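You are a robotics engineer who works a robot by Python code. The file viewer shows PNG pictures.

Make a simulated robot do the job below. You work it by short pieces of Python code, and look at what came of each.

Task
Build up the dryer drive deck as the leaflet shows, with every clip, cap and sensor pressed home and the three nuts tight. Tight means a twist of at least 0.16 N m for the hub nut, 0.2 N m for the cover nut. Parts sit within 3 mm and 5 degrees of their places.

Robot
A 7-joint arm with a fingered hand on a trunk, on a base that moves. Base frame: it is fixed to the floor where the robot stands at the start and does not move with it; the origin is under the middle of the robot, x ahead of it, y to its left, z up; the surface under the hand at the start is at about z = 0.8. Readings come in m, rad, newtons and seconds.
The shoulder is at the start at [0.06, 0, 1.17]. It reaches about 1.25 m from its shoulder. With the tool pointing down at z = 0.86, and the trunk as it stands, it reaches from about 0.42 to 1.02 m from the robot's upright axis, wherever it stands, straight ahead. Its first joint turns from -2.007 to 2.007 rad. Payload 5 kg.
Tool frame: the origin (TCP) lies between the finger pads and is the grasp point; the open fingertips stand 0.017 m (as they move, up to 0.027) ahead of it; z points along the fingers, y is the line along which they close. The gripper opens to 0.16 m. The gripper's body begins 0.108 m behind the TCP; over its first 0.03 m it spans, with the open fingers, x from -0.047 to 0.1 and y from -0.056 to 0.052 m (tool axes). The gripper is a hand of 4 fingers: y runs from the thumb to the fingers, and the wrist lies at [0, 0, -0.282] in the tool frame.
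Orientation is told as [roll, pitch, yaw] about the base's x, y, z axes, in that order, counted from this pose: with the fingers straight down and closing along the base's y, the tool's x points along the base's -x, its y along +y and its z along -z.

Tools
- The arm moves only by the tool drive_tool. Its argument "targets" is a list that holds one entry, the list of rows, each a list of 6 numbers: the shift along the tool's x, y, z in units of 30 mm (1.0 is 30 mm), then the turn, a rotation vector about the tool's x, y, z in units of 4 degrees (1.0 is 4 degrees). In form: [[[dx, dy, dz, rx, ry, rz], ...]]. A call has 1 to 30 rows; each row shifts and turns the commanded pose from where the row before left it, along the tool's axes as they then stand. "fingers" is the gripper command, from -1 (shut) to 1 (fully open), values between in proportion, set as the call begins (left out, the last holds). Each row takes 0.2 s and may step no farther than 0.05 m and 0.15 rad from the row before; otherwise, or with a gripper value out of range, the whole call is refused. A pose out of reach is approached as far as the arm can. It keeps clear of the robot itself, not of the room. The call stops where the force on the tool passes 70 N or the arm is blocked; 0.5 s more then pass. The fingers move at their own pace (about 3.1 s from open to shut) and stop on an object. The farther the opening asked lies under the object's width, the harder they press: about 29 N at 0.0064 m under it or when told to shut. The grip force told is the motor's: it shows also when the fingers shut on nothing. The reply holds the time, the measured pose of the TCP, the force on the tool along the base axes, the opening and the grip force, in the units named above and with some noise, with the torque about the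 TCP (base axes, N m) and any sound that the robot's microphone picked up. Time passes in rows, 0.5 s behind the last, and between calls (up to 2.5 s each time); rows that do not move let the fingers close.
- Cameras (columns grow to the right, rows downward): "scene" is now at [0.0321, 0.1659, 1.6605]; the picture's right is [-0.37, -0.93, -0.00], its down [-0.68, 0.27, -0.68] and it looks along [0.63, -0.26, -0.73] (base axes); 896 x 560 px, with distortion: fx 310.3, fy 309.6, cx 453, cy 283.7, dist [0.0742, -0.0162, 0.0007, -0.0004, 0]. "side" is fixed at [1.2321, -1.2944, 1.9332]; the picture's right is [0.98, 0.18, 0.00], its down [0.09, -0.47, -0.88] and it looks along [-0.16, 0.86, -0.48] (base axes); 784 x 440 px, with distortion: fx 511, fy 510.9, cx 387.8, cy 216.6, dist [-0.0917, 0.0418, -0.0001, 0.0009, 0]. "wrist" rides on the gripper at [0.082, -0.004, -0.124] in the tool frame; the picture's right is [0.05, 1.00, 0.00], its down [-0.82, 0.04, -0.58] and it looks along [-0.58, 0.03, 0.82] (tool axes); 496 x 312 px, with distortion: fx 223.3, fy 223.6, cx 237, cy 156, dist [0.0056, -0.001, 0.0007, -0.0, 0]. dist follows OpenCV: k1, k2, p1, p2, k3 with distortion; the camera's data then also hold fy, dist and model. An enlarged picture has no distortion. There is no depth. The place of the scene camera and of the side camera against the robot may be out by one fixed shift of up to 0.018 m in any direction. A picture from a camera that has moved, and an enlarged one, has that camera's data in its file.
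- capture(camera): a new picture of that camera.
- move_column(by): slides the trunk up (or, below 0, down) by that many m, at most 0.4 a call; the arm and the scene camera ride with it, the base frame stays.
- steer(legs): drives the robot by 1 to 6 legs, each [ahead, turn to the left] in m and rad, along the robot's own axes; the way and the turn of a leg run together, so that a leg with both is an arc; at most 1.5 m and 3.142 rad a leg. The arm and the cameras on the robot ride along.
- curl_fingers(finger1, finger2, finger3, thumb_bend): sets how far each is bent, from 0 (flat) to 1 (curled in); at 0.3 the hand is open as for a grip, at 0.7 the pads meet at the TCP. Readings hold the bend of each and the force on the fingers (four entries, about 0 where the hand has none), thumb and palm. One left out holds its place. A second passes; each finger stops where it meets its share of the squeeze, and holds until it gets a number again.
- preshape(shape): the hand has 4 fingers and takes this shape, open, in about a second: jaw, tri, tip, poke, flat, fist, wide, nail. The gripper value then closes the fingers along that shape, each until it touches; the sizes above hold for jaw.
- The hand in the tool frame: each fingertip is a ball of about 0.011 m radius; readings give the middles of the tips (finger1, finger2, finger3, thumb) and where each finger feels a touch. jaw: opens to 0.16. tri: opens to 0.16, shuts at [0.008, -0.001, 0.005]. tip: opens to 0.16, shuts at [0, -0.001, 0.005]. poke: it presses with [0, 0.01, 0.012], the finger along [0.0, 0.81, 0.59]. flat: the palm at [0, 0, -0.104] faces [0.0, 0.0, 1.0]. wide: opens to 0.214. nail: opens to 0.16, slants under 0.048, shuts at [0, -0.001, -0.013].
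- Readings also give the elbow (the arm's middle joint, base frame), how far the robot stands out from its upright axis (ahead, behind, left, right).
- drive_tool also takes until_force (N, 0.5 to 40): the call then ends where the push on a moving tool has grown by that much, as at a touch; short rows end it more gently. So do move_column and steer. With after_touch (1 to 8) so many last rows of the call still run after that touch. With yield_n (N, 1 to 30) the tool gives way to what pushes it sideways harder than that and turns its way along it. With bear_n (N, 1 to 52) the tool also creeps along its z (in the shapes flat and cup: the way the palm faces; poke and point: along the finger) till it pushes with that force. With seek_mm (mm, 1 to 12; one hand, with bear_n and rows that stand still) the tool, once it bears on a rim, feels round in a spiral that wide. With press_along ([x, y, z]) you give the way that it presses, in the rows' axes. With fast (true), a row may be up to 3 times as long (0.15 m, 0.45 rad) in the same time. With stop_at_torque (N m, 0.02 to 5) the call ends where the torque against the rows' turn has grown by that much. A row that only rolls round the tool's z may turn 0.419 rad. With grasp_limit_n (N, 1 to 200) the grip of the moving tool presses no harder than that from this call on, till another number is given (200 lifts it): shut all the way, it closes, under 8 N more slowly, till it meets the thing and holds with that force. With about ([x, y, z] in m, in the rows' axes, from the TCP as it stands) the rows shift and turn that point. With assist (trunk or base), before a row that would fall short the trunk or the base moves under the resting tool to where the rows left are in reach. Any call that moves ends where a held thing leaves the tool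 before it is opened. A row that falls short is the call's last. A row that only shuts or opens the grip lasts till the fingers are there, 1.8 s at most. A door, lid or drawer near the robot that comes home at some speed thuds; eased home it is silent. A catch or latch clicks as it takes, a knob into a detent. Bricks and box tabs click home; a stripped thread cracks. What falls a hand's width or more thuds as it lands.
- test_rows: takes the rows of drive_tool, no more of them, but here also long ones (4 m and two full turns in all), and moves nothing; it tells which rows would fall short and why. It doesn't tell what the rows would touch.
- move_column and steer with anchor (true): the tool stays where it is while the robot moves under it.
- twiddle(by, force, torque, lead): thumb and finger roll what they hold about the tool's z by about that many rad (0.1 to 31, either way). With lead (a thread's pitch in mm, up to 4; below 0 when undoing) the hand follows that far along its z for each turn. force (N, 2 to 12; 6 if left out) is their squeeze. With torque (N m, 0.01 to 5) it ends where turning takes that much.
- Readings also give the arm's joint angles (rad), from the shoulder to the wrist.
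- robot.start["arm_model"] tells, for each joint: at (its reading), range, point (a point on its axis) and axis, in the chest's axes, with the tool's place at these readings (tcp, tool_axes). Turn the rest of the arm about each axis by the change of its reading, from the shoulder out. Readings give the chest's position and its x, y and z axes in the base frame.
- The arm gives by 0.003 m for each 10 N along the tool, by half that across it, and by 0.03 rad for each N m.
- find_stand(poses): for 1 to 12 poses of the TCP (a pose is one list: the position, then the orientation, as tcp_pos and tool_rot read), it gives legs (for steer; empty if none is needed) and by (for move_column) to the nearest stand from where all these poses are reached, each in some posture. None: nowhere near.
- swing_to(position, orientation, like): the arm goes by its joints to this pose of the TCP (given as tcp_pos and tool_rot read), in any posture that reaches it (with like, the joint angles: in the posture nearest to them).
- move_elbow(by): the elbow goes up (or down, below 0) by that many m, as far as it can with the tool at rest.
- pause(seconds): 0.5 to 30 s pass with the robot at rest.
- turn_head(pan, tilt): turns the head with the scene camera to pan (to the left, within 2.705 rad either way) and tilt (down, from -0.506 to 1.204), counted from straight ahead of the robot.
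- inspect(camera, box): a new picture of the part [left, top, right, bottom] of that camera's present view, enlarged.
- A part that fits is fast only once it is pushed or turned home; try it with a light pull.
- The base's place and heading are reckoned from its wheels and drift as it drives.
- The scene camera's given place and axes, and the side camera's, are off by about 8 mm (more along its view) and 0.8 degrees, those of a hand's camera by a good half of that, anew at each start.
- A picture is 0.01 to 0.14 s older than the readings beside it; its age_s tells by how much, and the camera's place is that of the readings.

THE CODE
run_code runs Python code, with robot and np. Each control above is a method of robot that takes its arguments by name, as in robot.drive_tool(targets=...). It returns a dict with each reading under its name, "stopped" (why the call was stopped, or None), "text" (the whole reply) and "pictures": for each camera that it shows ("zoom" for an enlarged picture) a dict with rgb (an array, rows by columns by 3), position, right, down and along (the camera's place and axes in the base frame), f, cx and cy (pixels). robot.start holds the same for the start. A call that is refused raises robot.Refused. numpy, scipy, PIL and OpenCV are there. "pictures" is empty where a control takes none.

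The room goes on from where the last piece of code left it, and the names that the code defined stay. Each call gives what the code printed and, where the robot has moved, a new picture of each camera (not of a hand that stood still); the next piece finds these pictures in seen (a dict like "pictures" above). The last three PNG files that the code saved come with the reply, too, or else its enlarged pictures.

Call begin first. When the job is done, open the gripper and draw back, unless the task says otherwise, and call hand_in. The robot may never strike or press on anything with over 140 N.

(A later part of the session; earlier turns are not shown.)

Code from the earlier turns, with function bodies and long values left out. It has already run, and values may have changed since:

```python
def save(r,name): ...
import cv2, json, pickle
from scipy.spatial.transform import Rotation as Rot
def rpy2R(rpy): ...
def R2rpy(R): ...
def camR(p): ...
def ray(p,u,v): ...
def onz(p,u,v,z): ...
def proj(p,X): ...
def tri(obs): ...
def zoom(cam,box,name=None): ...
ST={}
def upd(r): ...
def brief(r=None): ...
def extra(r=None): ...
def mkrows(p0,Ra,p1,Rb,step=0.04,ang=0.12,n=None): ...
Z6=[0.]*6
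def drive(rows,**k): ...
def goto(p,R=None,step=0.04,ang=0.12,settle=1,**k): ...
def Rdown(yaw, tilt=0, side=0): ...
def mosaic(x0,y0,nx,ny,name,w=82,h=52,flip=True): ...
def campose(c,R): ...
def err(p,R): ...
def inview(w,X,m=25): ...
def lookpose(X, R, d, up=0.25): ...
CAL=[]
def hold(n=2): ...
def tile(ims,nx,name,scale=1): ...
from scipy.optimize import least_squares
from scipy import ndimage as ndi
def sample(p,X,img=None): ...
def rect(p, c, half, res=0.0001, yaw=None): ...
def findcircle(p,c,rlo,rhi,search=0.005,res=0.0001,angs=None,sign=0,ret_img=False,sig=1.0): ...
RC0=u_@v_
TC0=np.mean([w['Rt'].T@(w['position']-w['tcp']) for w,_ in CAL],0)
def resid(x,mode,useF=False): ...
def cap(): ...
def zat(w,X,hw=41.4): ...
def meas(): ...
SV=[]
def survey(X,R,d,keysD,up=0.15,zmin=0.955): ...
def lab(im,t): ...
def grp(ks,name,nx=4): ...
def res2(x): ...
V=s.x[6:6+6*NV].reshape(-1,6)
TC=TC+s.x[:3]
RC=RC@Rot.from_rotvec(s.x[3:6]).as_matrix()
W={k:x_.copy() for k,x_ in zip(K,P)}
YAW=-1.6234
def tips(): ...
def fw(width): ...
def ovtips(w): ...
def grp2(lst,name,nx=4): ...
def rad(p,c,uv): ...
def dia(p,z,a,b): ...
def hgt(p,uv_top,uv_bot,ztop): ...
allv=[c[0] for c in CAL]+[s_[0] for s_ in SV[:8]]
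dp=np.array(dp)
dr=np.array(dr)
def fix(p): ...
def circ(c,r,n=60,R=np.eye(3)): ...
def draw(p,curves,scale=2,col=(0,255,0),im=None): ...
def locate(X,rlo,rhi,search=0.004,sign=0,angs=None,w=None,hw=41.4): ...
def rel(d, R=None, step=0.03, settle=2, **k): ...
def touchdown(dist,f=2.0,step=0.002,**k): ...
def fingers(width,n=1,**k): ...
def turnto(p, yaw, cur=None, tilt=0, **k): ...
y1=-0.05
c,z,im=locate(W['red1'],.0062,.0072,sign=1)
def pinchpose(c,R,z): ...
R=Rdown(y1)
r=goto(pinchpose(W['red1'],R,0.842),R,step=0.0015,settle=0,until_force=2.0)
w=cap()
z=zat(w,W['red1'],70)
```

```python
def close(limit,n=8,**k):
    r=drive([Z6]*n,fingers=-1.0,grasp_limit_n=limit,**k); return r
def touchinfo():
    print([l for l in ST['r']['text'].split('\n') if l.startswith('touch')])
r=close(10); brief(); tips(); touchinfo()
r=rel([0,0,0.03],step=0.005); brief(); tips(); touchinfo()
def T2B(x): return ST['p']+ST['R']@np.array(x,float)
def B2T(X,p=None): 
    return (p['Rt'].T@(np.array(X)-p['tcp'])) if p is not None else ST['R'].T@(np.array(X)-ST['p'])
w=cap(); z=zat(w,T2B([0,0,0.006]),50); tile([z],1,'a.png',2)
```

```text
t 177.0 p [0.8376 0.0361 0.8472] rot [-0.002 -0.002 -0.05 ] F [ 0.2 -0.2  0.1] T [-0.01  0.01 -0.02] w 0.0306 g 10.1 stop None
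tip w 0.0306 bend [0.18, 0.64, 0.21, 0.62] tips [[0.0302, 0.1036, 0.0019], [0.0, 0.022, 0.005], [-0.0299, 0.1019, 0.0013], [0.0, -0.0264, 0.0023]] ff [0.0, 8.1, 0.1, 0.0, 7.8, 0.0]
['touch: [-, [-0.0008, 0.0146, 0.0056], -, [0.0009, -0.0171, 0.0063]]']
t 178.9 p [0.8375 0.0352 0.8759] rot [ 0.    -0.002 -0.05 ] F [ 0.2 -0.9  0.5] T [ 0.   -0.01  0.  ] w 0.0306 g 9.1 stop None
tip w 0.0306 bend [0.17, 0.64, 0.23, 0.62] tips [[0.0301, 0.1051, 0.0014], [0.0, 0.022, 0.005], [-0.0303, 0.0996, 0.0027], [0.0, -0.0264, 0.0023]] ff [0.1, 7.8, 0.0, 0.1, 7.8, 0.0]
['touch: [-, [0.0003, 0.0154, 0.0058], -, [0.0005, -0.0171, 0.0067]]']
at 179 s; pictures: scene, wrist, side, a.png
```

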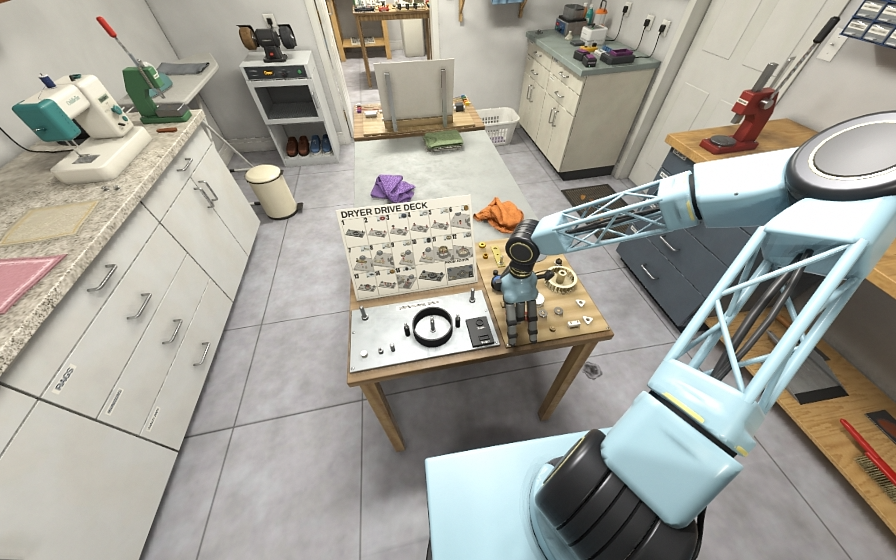

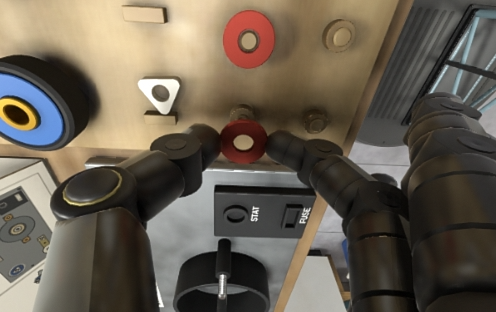

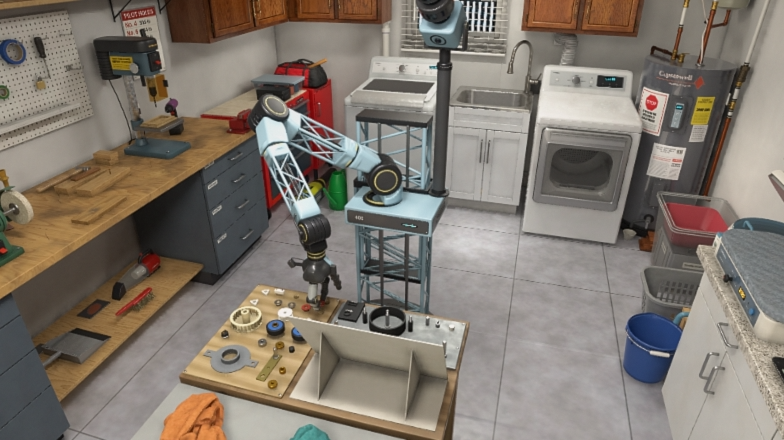

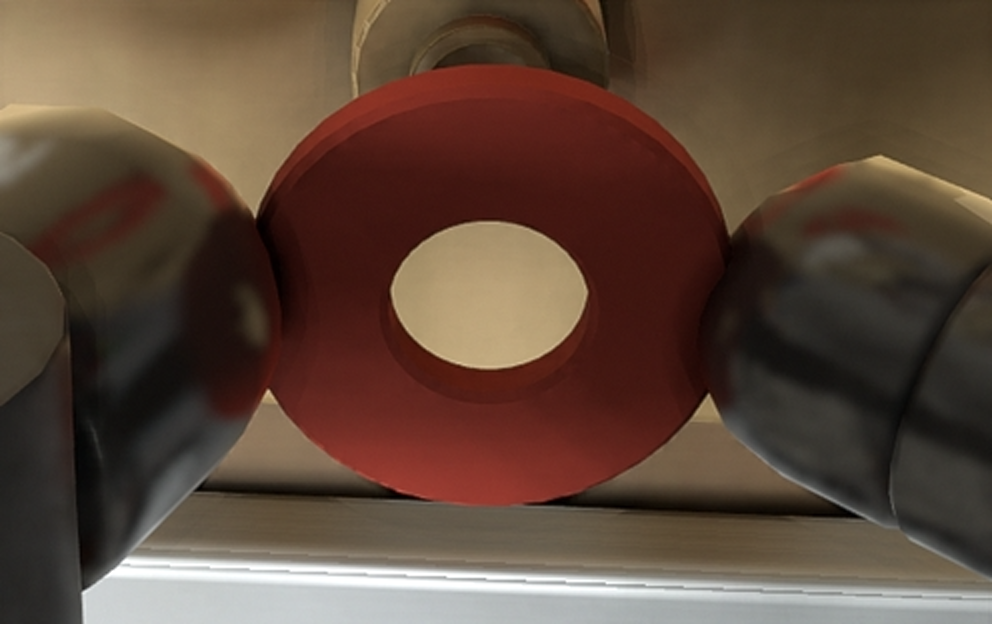

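```python
def arcs(spec,az,step=4):
    P=[];T=[]
    for r_,dz,a0,a1,*o in spec:
        t=az+np.radians(np.arange(a0,a1+.1,step)); off=np.array([o[0],o[1],0]) if o else 0
        P.append(np.stack([r_*np.cos(t),r_*np.sin(t),0*t+dz],1)+off); T.append(np.stack([-np.sin(t),np.cos(t),0*t],1))
    return np.vstack(P)*1e-3,np.vstack(T)
def segs(lst,step=1.0):
    P=[];T=[]
    for a,b in lst:
        a=np.array(a,float);b=np.array(b,float);L=np.linalg.norm(b-a);n=max(2,int(L/step))
        P.append(a+(b-a)*np.linspace(0,1,n)[:,None]);T.append(np.tile((b-a)/L,(n,1)))
    return np.vstack(P)*1e-3,np.vstack(T)
def edgefit(ps,model,c0,rv0=(0,0,0),sig=(3,3,3,60,60,0.01),ks=(14,9,6,4,3),minG=0.03):
    # ps: picture or list; model: (P,T) or function of the picture; sig: prior in mm / mrad
    ps=ps if isinstance(ps,list) else [ps]; x=np.zeros(6); c0=np.array(c0,float); Rb=Rot.from_rotvec(rv0).as_matrix(); sig=np.array(sig,float)
    M=[model(p) if callable(model) else model for p in ps]
    Is=[ndi.gaussian_filter(np.sqrt(p['rgb'].astype(np.float32)+8),(0.8,0.8,0)) for p in ps]
    def world(x,P): return c0+x[:3]*1e-3+P@(Rot.from_rotvec(x[3:]*1e-3).as_matrix()@Rb).T
    for k in ks:
        data=[]
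        for p,(P,T),I in zip(ps,M,Is):
            uv=proj(p,world(x,P)); t=proj(p,world(x,P+T*1e-4))-uv; t/=np.linalg.norm(t,axis=1,keepdims=True); nn=np.stack([-t[:,1],t[:,0]],1)
            s_=np.arange(-k-1,k+1.01,0.5); Q=uv[:,None]+s_[None,:,None]*nn[:,None]
            v=sum(np.stack([ndi.map_coordinates(I[...,c],[Q[...,1]+o*t[:,1:2],Q[...,0]+o*t[:,0:1]],order=1,cval=np.nan) for c in range(3)],-1) for o in (-1.5,0,1.5))/3
            g=np.nan_to_num(np.linalg.norm(v[:,2:]-v[:,:-2],axis=-1)); s2=s_[1:-1]
            pk=np.zeros_like(g); pk[:,1:-1]=g[:,1:-1]*((g[:,1:-1]>=g[:,2:])&(g[:,1:-1]>=g[:,:-2]))
            i=(np.sqrt(pk)*np.exp(-0.5*(s2/(0.9*k))**2)).argmax(1); j=np.arange(len(i)); i=np.clip(i,1,len(s2)-2)
            a,b,c_=g[j,i-1],g[j,i],g[j,i+1]; off=s2[i]+0.5*np.clip(0.5*(a-c_)/np.minimum(a-2*b+c_,-1e-6),-1,1)
            wt=np.clip(pk[j,i]/0.3,0,1)**.5*(pk[j,i]>minG)
            data.append((p,P,uv+off[:,None]*nn,nn,wt))
        def f(y):
            y=y*sig; return np.concatenate([((proj(p,world(y,P))-e)*nn).sum(1)*wt for p,P,e,nn,wt in data]+[y/sig*1.0])
        s_=least_squares(f,x/sig,loss='cauchy',f_scale=max(0.7,k/5)); x=s_.x*sig
    e=np.abs(s_.fun[:-6]); wt=np.concatenate([d[4] for d in data])
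    Rp=Rot.from_rotvec(x[3:]*1e-3).as_matrix()@Rb
    ims=[draw(p,[np.repeat(world(x,P),2,0)]) for p,(P,T) in zip(ps,M)]
    print('fit c',c0+x[:3]*1e-3,'d',np.round(x[:3],2),'rot deg',np.round(np.degrees(Rot.from_matrix(Rp).as_rotvec()),2),'inl',round(float(((e<1)&(wt>0)).mean()),2))
    return c0+x[:3]*1e-3,Rp,ims
def azim(p,c): d=p['position']-c; return np.arctan2(d[1],d[0])
def ringmodel(spec,c): return lambda p: arcs(spec,azim(p,c))
fingers(0.027,4); brief(); tips()
w=cap(); z=zat(w,T2B([0,0,0.006]),50)
c0=T2B([0,-0.001,0.005])
for nm,spec in dict(a=[(15.4,0,125,235),(15.4,0,-55,55),(16,-2.9,-55,55),(6.6,-0.3,-70,70),(6.6,-3.2,115,245),(7.0,0,110,250)]).items():
    c,Rp,ims=edgefit(z,ringmodel(spec,c0),c0); print(B2T(c,z))
tile(ims,1,'a.png')
```

```text
t 179.9 p [0.8376 0.0351 0.8758] rot [-0.002 -0.002 -0.05 ] F [-0.7 -0.1  0.5] T [ 0.01 -0.01  0.02] w 0.0306 g 9.6 stop None
tip w 0.0306 bend [0.17, 0.64, 0.23, 0.62] tips [[0.0303, 0.105, 0.0], [0.0, 0.022, 0.005], [-0.0303, 0.0996, 0.0027], [0.0, -0.0264, 0.0023]] ff [0.1, 7.8, 0.1, 0.1, 7.7, 0.1]
fit c [0.8362 0.0345 0.8723] d [-1.38  0.39  1.49] rot deg [ 1.76  0.45 -0.  ] inl 0.77
[ 0.0014 -0.0009  0.0034]
at 180 s; pictures: scene, wrist, side, a.png
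```

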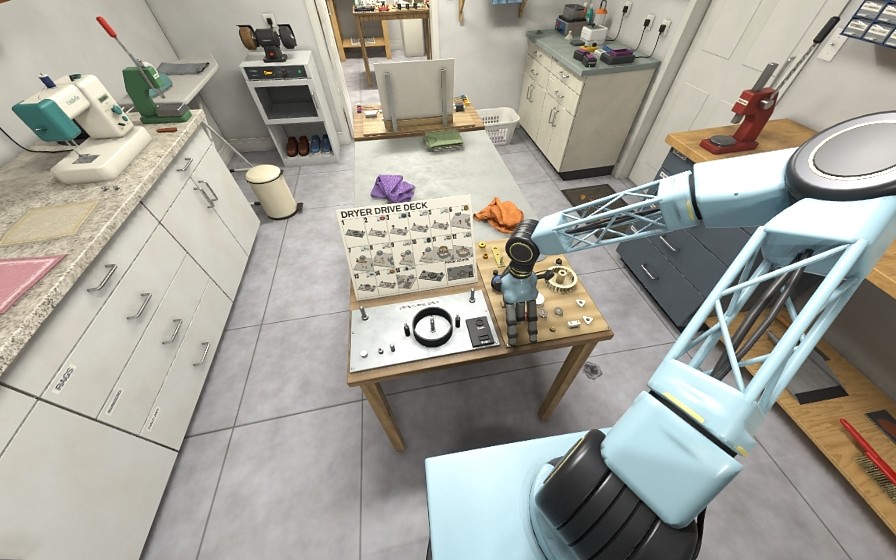

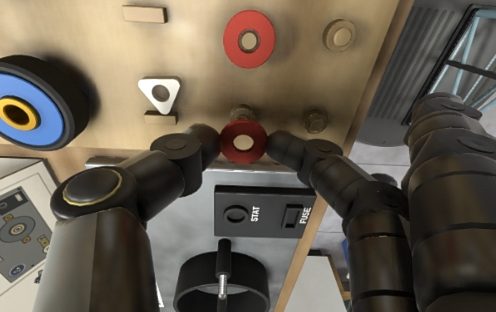

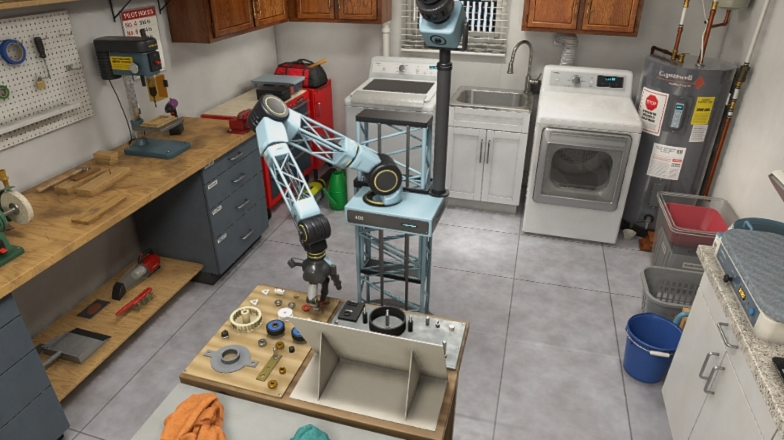

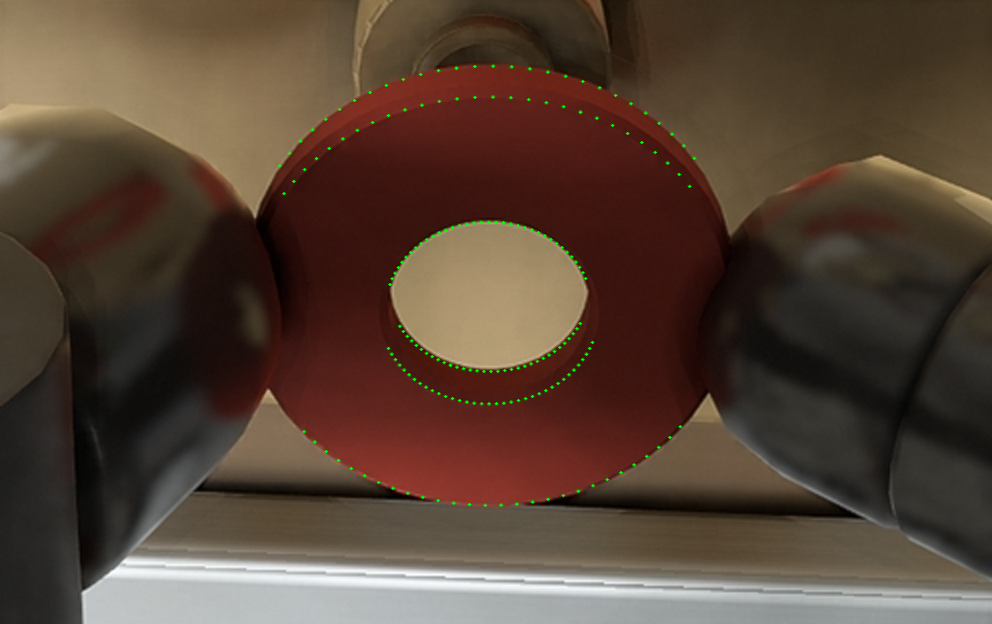

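```python
def postmodel(c,rtop,r,ch,L,extra_=()):
    def m(p):
        az=azim(p,c); d=np.linalg.norm((p['position']-c)[:2]); da=np.arccos(min(1,r*1e-3/max(d,1e-6)))
        P,T=arcs([(rtop,0,0,356),(r,-ch,120,240)]+list(extra_),az,6)
        l=[((r*np.cos(az+s_*da),r*np.sin(az+s_*da),-ch-1),(r*np.cos(az+s_*da),r*np.sin(az+s_*da),-L)) for s_ in(-1,1)]
        P2,T2=segs(l,0.8); return np.vstack([P,P2]),np.vstack([T,T2])
    return m
HELD=np.array([0.0008,-0.0009,0.0045])
rel([0,0,0.07]); y2=YAW-0.25
R=Rdown(y2); turnto(np.r_[(W['axR']-R@HELD)[:2],0.95],y2)
goto(np.r_[(W['axR']-R@HELD)[:2],0.935],R,settle=3); brief()
w=cap(); z=zat(w,W['axR']-[0,0,0.015],50)
FIXZ=(3,3,0.01,0.01,0.01,0.01)
c,Rp,ims=edgefit(z,postmodel(W['axR'],4.2,6,1.8,35),W['axR'],sig=FIXZ)
ims[0]=draw(z,[circ(c-[0,0,0.052],0.0095)],im=ims[0],col=(255,0,0))
zs=[SV[i][1]['axR'] for i in (0,2,3)]
c2,_,ims2=edgefit(zs,postmodel(W['axR'],4.2,6,1.8,35),W['axR'],sig=(3,3,3,.01,.01,.01))
ims2=[draw(q,[circ(c2-[0,0,0.052],0.0095),circ(c2-[0,0,0.060],0.0095)],im=i,col=(255,0,0)) for q,i in zip(zs,ims2)]
tile(ims+ims2,2,'a.png')
```

```text
t 185.8 p [ 0.9313 -0.0675  0.9353] rot [-0.002 -0.002 -1.879] F [-0.5 -0.5  0.2] T [ 0.04  0.01 -0.01] w 0.0305 g 9.9 stop None
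fit c [ 0.9296 -0.0681  0.8924] d [ 0.02 -0.58 -0.  ] rot deg [-0.  0.  0.] inl 0.78
fit c [ 0.9294 -0.0675  0.8928] d [-0.16  0.03  0.32] rot deg [-0. -0. -0.] inl 0.83
at 186 s; pictures: scene, wrist, side, a.png
```

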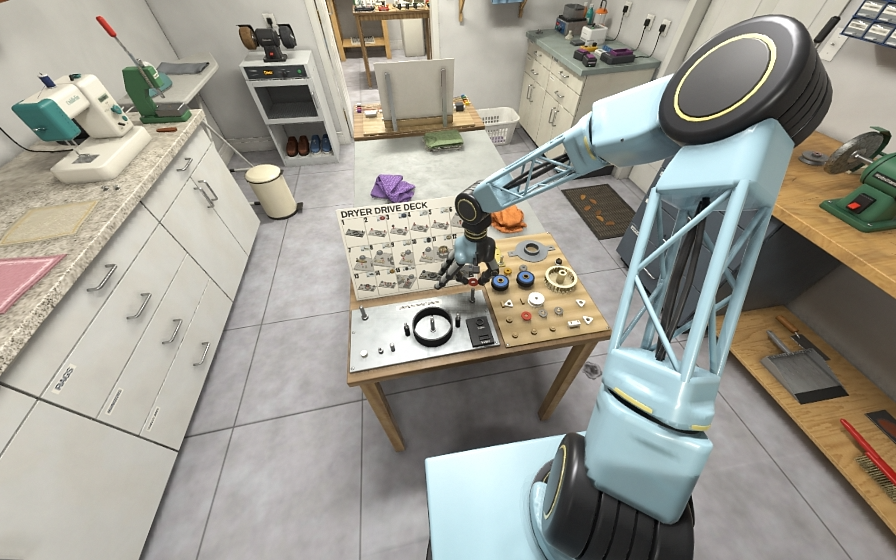

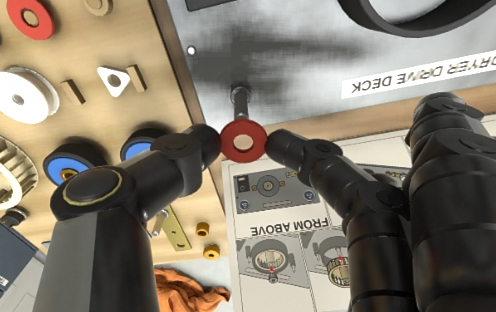

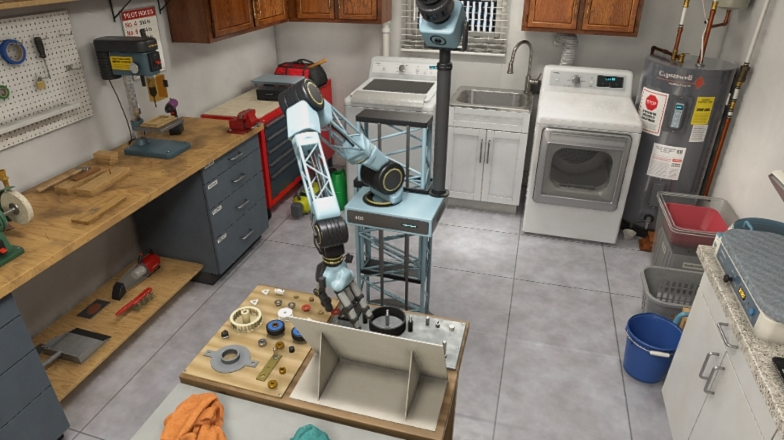

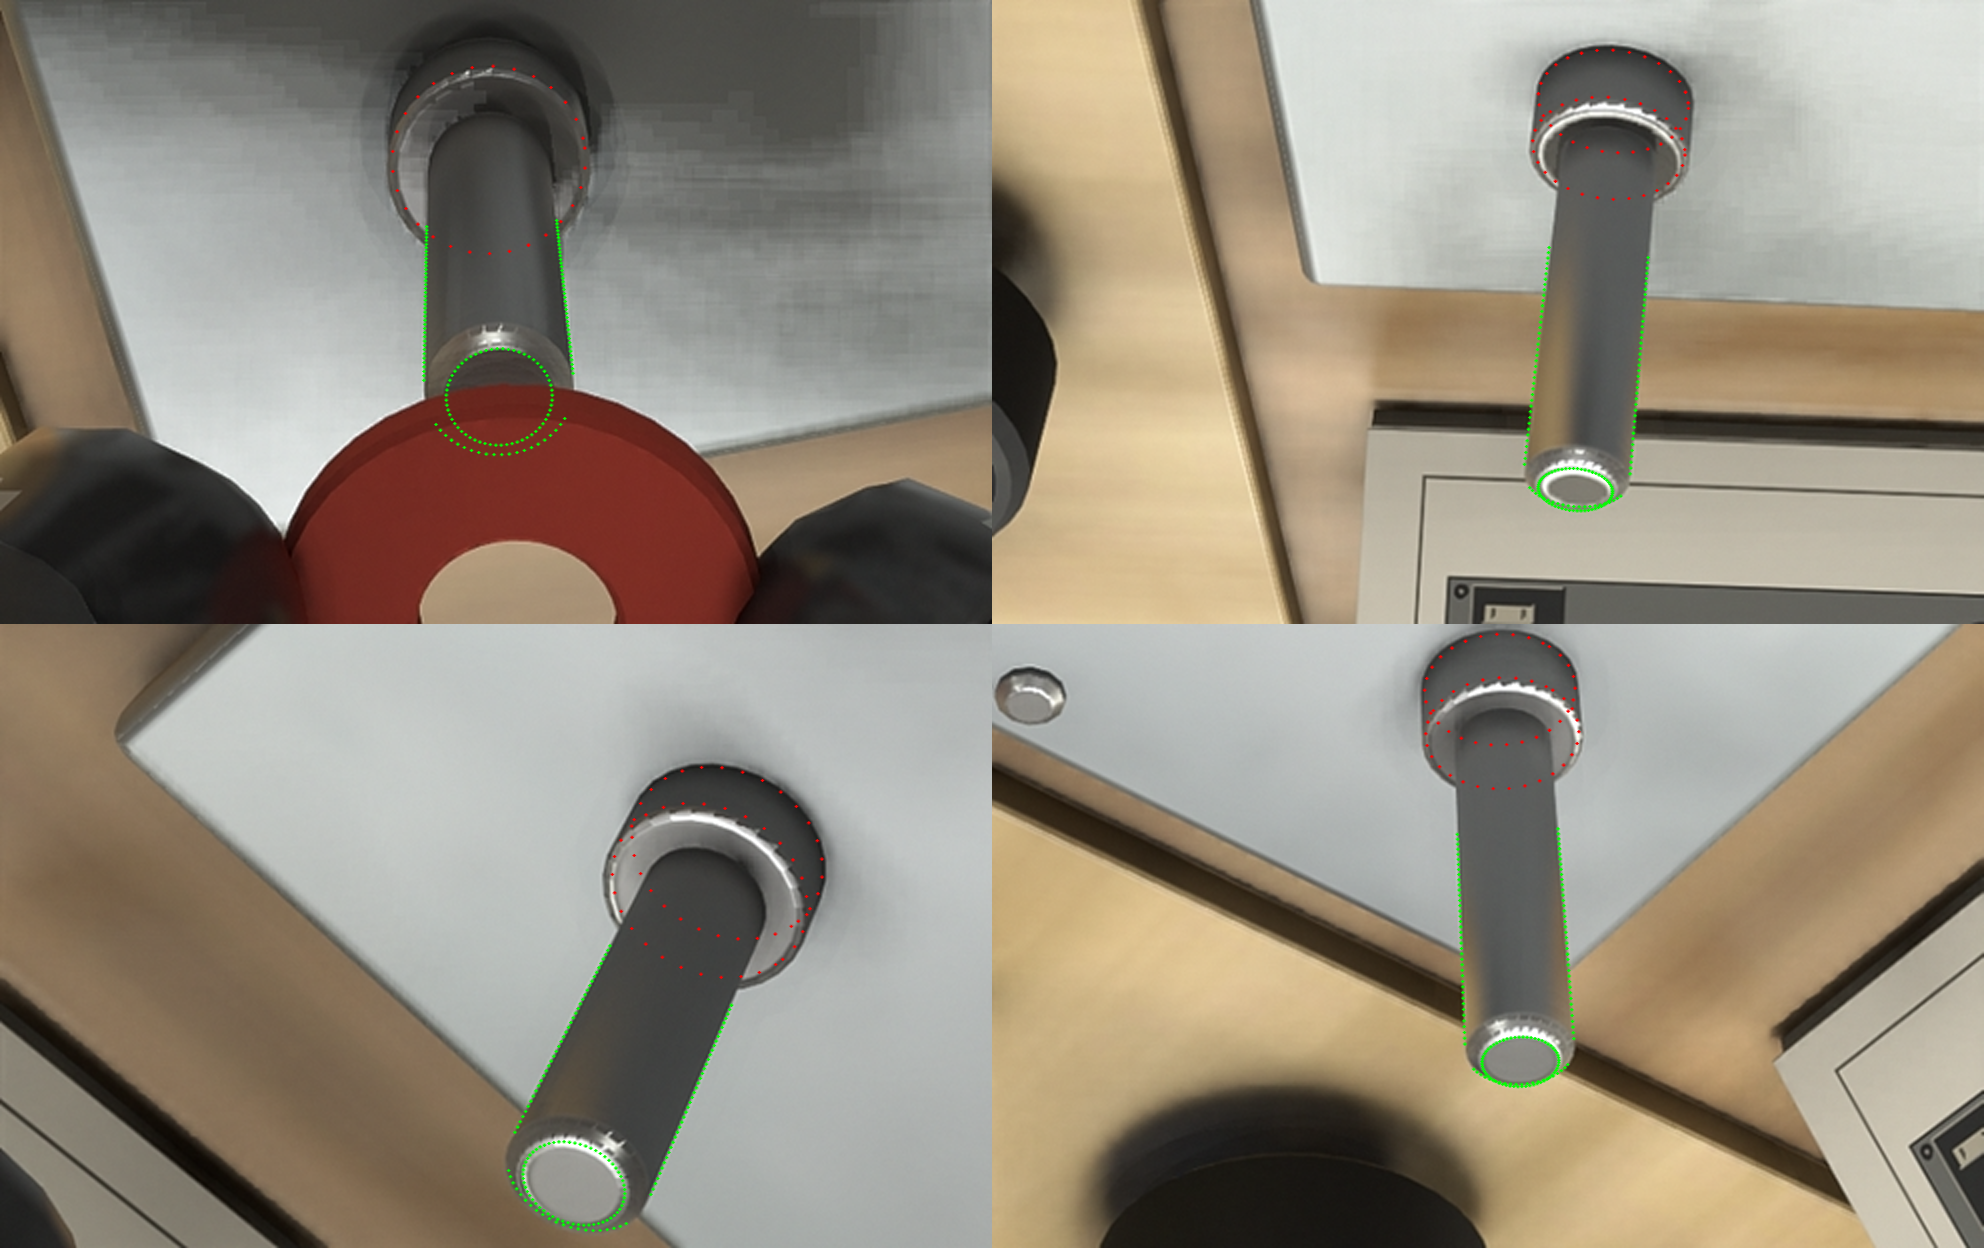

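```python
def over(X,R,held,z): 
    p=np.array(X,float)-R@held; p[2]=z; return p
def approach(X,R,held,z,tol=0.0007,tries=3):
    goto(over(X,R,held,z),R,step=0.01,settle=3)
    for i in range(tries):
        e=(over(X,R,held,z)-ST['p'])
        if np.linalg.norm(e[:2])<tol: break
        rel([e[0]*0.7,e[1]*0.7,0],settle=2)
    print('approach err mm',np.round((ST['p']-over(X,R,held,z))*1e3,1))
def down(zto,f=3,step=0.002,**k):
    r=goto([ST['p'][0],ST['p'][1],zto],None,step=step,settle=0,until_force=f,**k); brief(); return r
_goto=goto
def goto(p,R=None,step=0.04,ang=0.12,settle=1,**k):
    p=np.array(p,float); R=ST['R'] if R is None else R
    rows=mkrows(ST['p'],ST['R'],p,R,step,ang)+[Z6]*settle
    while rows:
        r=drive(rows[:30],**k); rows=rows[30:]
        if r['stopped']: break
    if r['stopped'] and 'until_force' not in k: print('STOPPED',r['stopped'])
    return r
def brief(r=None):
    r=r or ST['r']
    print('t',r['time_s'],'p',np.array(r['tcp_pos']),'rot',np.array(r['tool_rot']),'F',np.array(r['ft_force']),'T',np.array(r['ft_torque']),'w',r['width'],'g',r['grasp_force'],'stop',(r['stopped'] or '')[:90])
    L=[l for l in r['text'].split('\n') if 'sound' in l.lower() or 'heard' in l.lower() or 'click' in l.lower()]
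    if L: print('   SOUND',L)
def peek(x=(0,0,0.006),hw=60): 
    w=cap(); return zat(w,T2B(x),hw)
X=W['axR']+[0,-0.0003,0]
approach(X,R,HELD,0.904); za=peek()
r=down(0.888,3); zb=peek(); tile([za,zb],2,'a.png',2)
```

```text
approach err mm [ 0.1 -0.7  0.4]
t 190.9 p [ 0.9298 -0.0697  0.8991] rot [ 0.     0.001 -1.869] F [ 0.4  1.2 -0.6] T [0.02 0.01 0.05] w 0.0291 g 10.3 stop stopped in row 5: the force on the tool changed by as much as was asked; the commanded pos
at 191 s; pictures: scene, wrist, side, a.png
```

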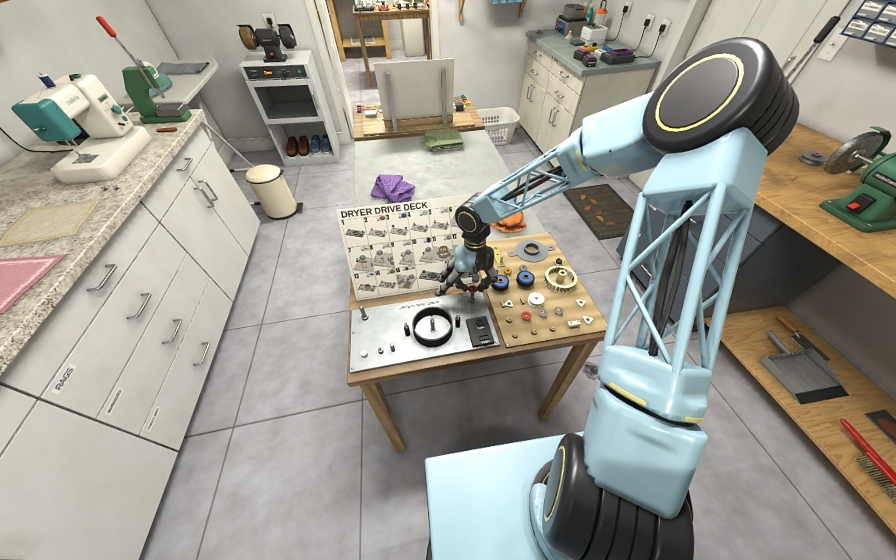

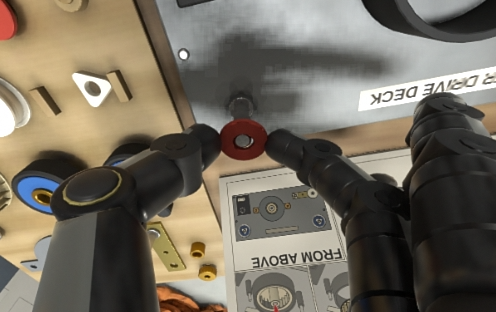

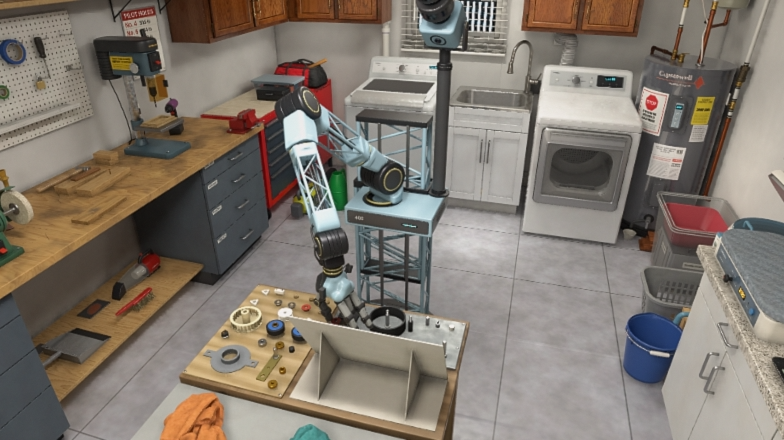

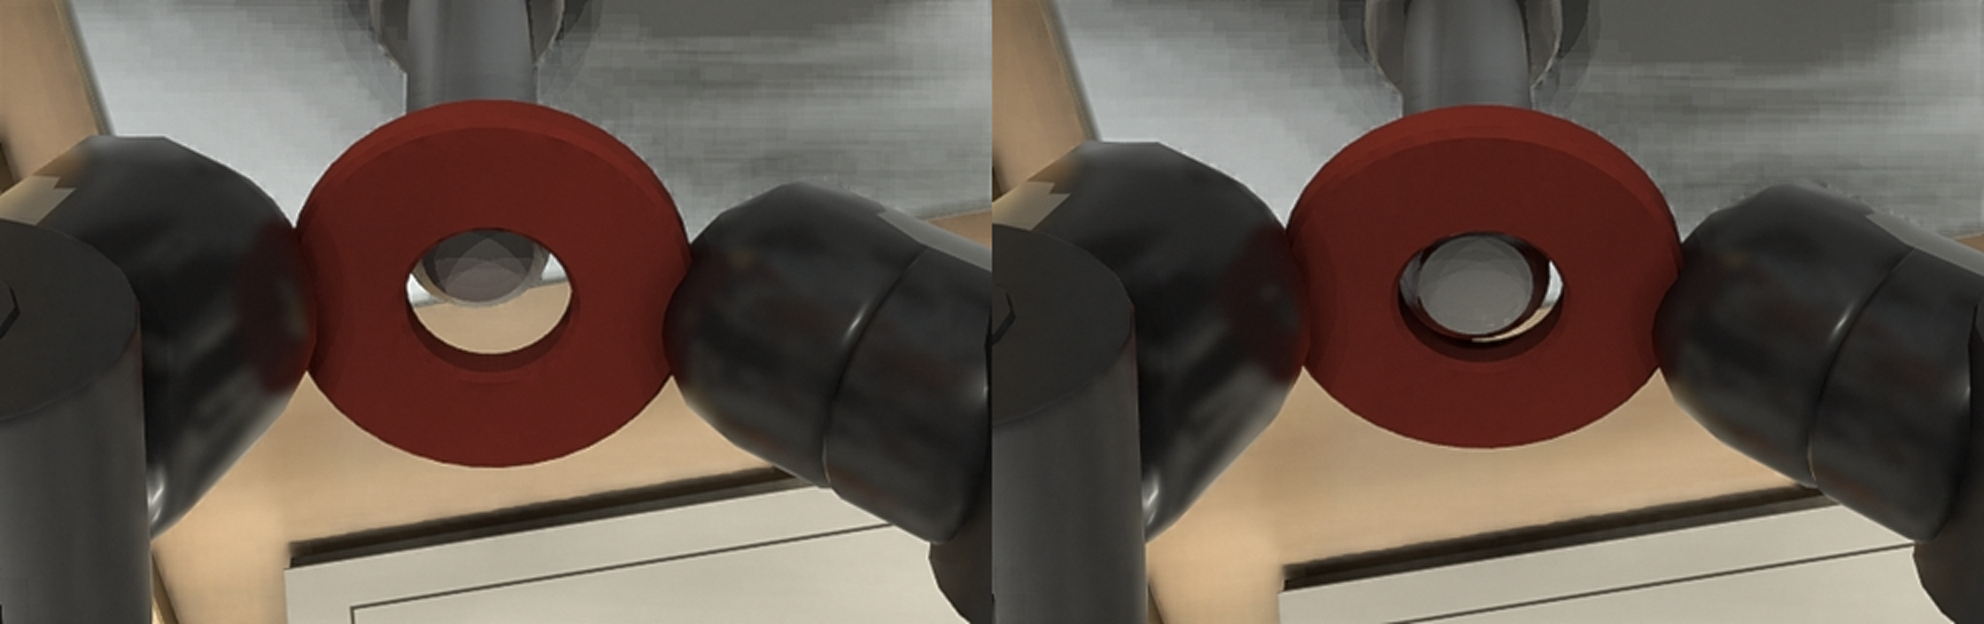

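```python
RED=[(15.4,0,125,235),(15.4,0,-55,55),(16,-2.9,-55,55),(6.6,-0.3,-70,70),(7.0,0,110,250)]
out=[]
for z in (za,zb):
    c0=z['tcp']+z['Rt']@HELD
    c,Rp,ims=edgefit(z,ringmodel(RED,c0),c0,sig=(3,3,.3,100,100,.01)); print('washer',B2T(c,z),'normal',z['Rt'].T@Rp[:,2])
    ca,r_,s_=findcircle(z,W['axR'],0.0038,0.0046,0.003); print('axle',ca,B2T(ca,z),r_)
    out.append(draw(z,[circ(ca,r_)],im=ims[0],col=(0,255,255)))
tile(out,2,'a.png')
```

```text
fit c [ 0.9302 -0.0681  0.9001] d [-0.02  0.41  0.39] rot deg [-0.5  -2.61  0.  ] inl 1.0
washer [ 0.0012 -0.001   0.0041] normal [-0.0041 -0.0466 -0.9989]
axle [ 0.9296 -0.0677  0.8924] [ 0.0014 -0.0017  0.0117] 0.00447
fit c [ 0.9297 -0.0674  0.8953] d [0.2  1.23 0.61] rot deg [ 6.91 -3.56  0.  ] inl 0.84
washer [ 0.002  -0.0011  0.0039] normal [-0.1322 -0.0245 -0.9909]
axle [ 0.9294 -0.0674  0.8924] [ 0.0019 -0.0014  0.0067] 0.004505
at 191 s; pictures: a.png
```

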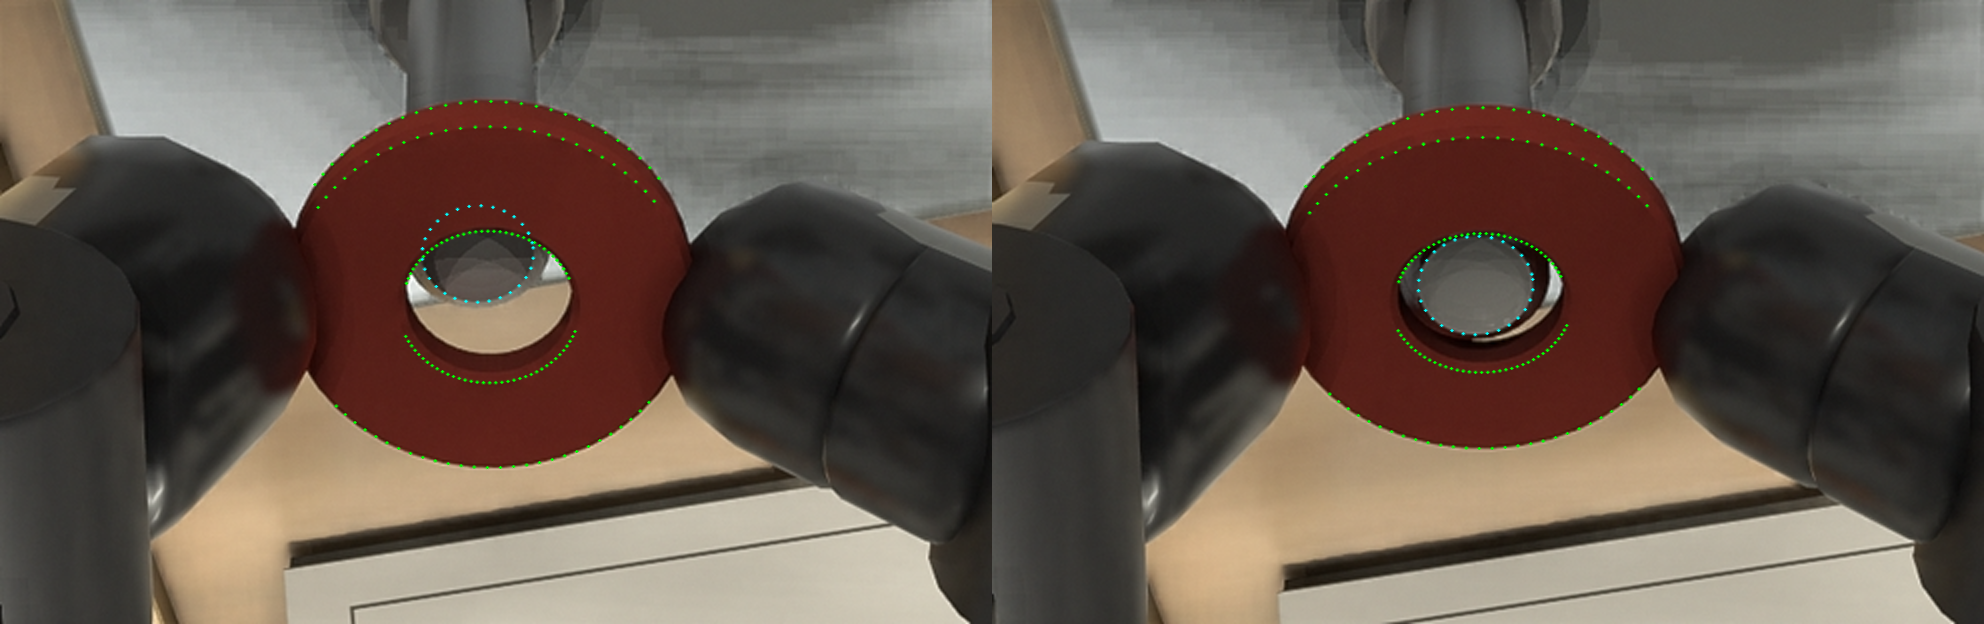

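```python
def tstep(dx=0,dy=0,dz=0,n=1,settle=2,**k):
    return drive([[dx/30/n,dy/30/n,dz/30/n,0,0,0]]*n+[Z6]*settle,**k)
def chk(spec=RED,X=None,held=None,rr=(0.0038,0.0046)):
    held=HELD if held is None else held
    z=peek(held); c0=z['tcp']+z['Rt']@held
    c,Rp,ims=edgefit(z,ringmodel(spec,c0),c0,sig=(3,3,.3,100,100,.01)); print('  part',B2T(c,z)*1e3,'normal',z['Rt'].T@Rp[:,2])
    im=ims[0]
    if X is not None:
        ca,r_,s_=findcircle(z,X,*rr,0.003); print('  post',ca,B2T(ca,z)*1e3,round(r_*1e3,2)); im=draw(z,[circ(ca,r_)],im=im,col=(0,255,255))
    return im
tstep(1.0,-0.4,0); brief(); a=chk(X=W['axR'])
r=down(0.890,3,step=0.0015); b=chk(X=W['axR']); tile([a,b],2,'a.png')
```

```text
t 191.6 p [ 0.9315 -0.0686  0.9   ] rot [ 0.     0.001 -1.869] F [-0.3 -0.1  0.5] T [ 0.03 -0.01 -0.02] w 0.0291 g 9.9 stop 
fit c [ 0.9306 -0.0671  0.8952] d [0.1  0.62 0.18] rot deg [ 1.46 -1.79 -0.  ] inl 0.94
  part [ 1.4246 -0.9879  4.3236] normal [-0.0327 -0.0229 -0.9992]
  post [ 0.9301 -0.0675  0.8924] [ 0.9499 -1.3675  7.1065] 4.53
t 193.4 p [ 0.9302 -0.069   0.8896] rot [ 0.     0.001 -1.869] F [-0.8  0.9  0.6] T [ 0.04 -0.03  0.  ] w 0.0291 g 9.4 stop 
fit c [ 0.9299 -0.0671  0.8848] d [0.14 0.74 0.16] rot deg [ 2.76 -2.38 -0.  ] inl 0.87
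  part [ 1.5481 -0.9876  4.3397] normal [-0.0574 -0.0263 -0.998 ]
  post [ 0.9295 -0.0674  0.8924] [ 1.0955 -1.3369 -3.268 ] 4.48
at 193 s; pictures: scene, wrist, side, a.png
```

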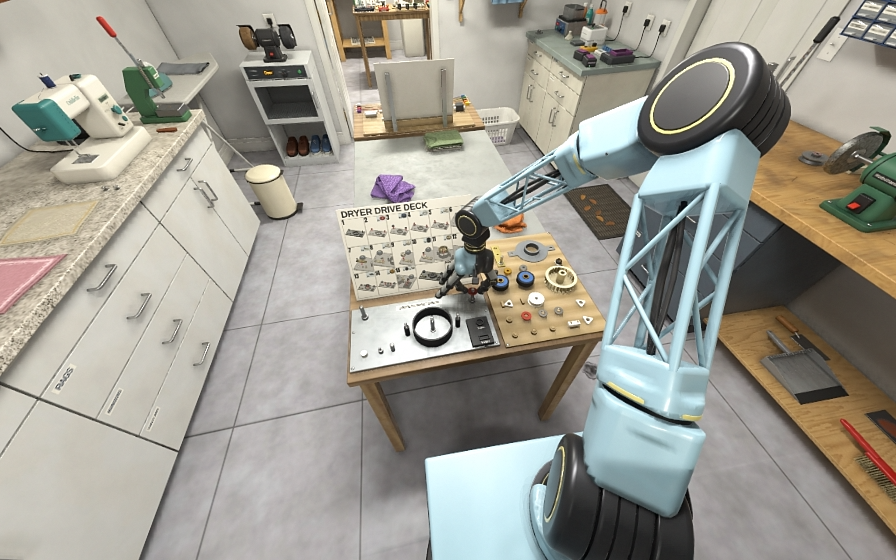

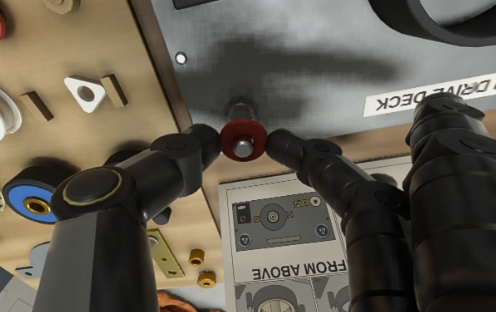

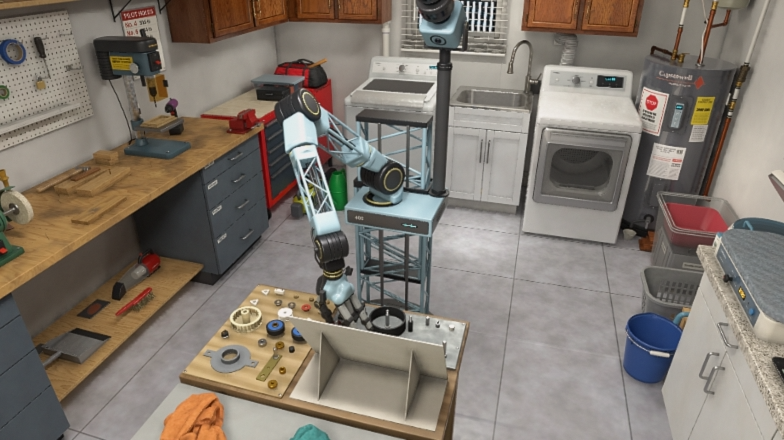

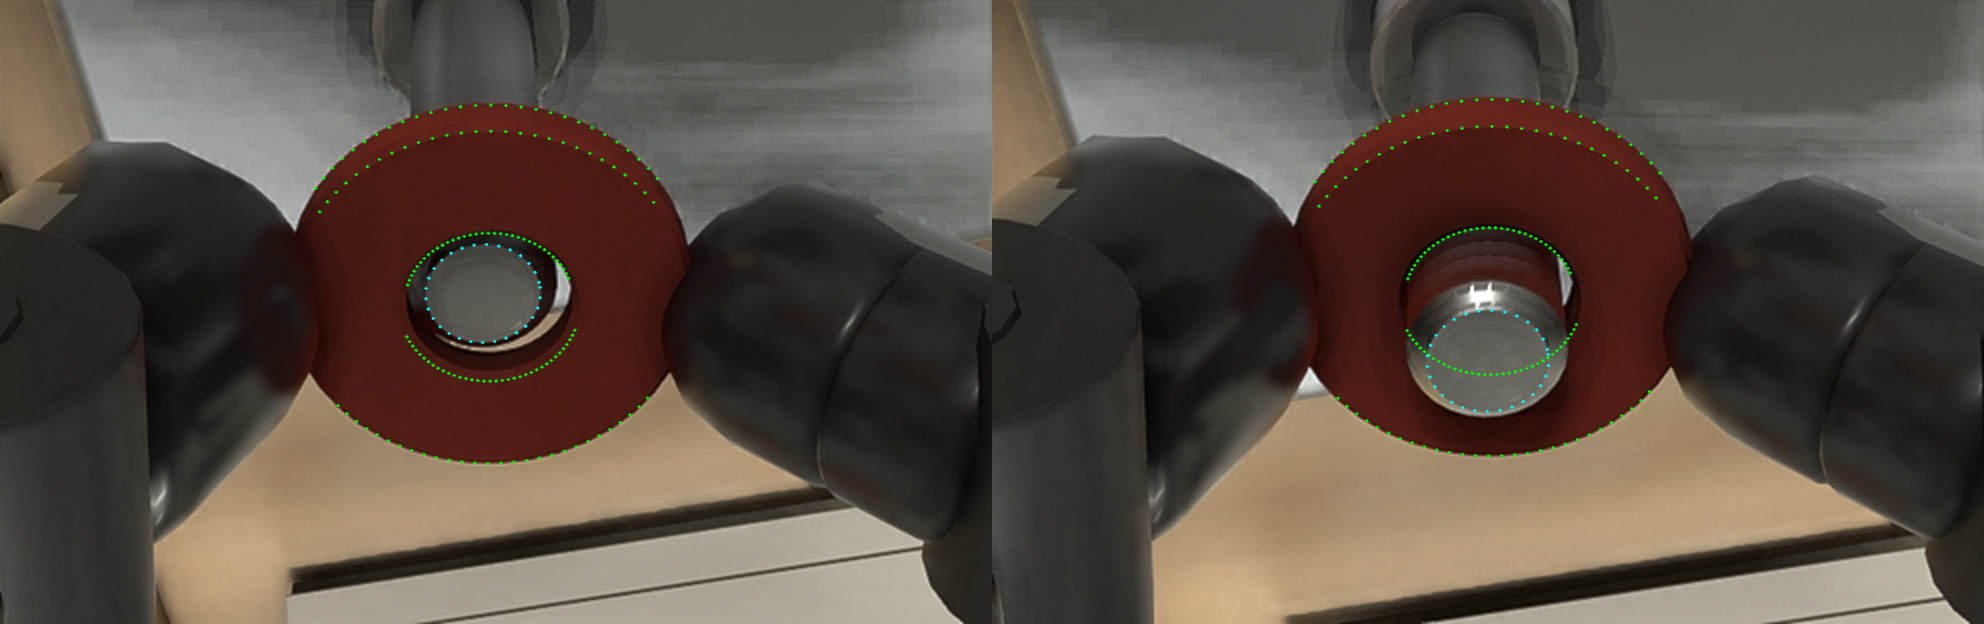

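```python
r=upd(robot.curl_fingers(finger1=0,finger3=0)); brief(); tips(); touchinfo()
r=down(0.865,4,step=0.004); tips()
if not r['stopped']: r=down(0.846,3,step=0.002); tips(); touchinfo()
tile([peek()],1,'a.png',2)
```

```text
t 194.4 p [ 0.9302 -0.0691  0.8897] rot [ 0.     0.001 -1.869] F [-0.5 -0.1  0.5] T [0.01 0.01 0.  ] w 0.1211 g 6.7 stop 
fingers w 0.1211 bend [0.16, 0.64, 0.1, 0.62] tips [[0.0303, 0.1061, 0.0], [0.0005, 0.023, 0.0067], [-0.0298, 0.1152, -0.0064], [0.0, -0.0264, 0.0023]] ff [0.1, 7.3, 0.1, 0.0, 7.1, 0.0]
['touch: [-, [-0.0005, 0.015, 0.0055], -, [0.0006, -0.017, 0.0061]]']
t 196.3 p [ 0.9305 -0.0693  0.865 ] rot [ 0.     0.001 -1.869] F [-0.3  0.7  0. ] T [ 0.   -0.01 -0.03] w 0.1211 g 7.1 stop 
fingers w 0.1211 bend [0.16, 0.64, 0.08, 0.62] tips [[0.0303, 0.1061, 0.0], [0.0005, 0.023, 0.0067], [-0.03, 0.1175, -0.0072], [0.0, -0.0264, 0.0023]] ff [0.1, 7.4, 0.0, 0.0, 7.0, 0.0]
t 198.7 p [ 0.9304 -0.0694  0.8508] rot [-0.002  0.001 -1.869] F [-0.4 -0.9  2.5] T [0.03 0.02 0.01] w 0.121 g 7.9 stop stopped in row 10: the force on the tool changed by as much as was asked; the commanded po
fingers w 0.121 bend [0.16, 0.64, 0.08, 0.62] tips [[0.0303, 0.1061, 0.0], [0.0005, 0.023, 0.0067], [-0.03, 0.1175, -0.0072], [0.0, -0.0264, 0.0023]] ff [0.0, 8.0, 0.1, 0.1, 8.4, 0.0]
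['touch: [-, [-0.0001, 0.0152, 0.0056], -, [0.0016, -0.0168, 0.0047]]']
at 199 s; pictures: scene, wrist, side, a.png
```

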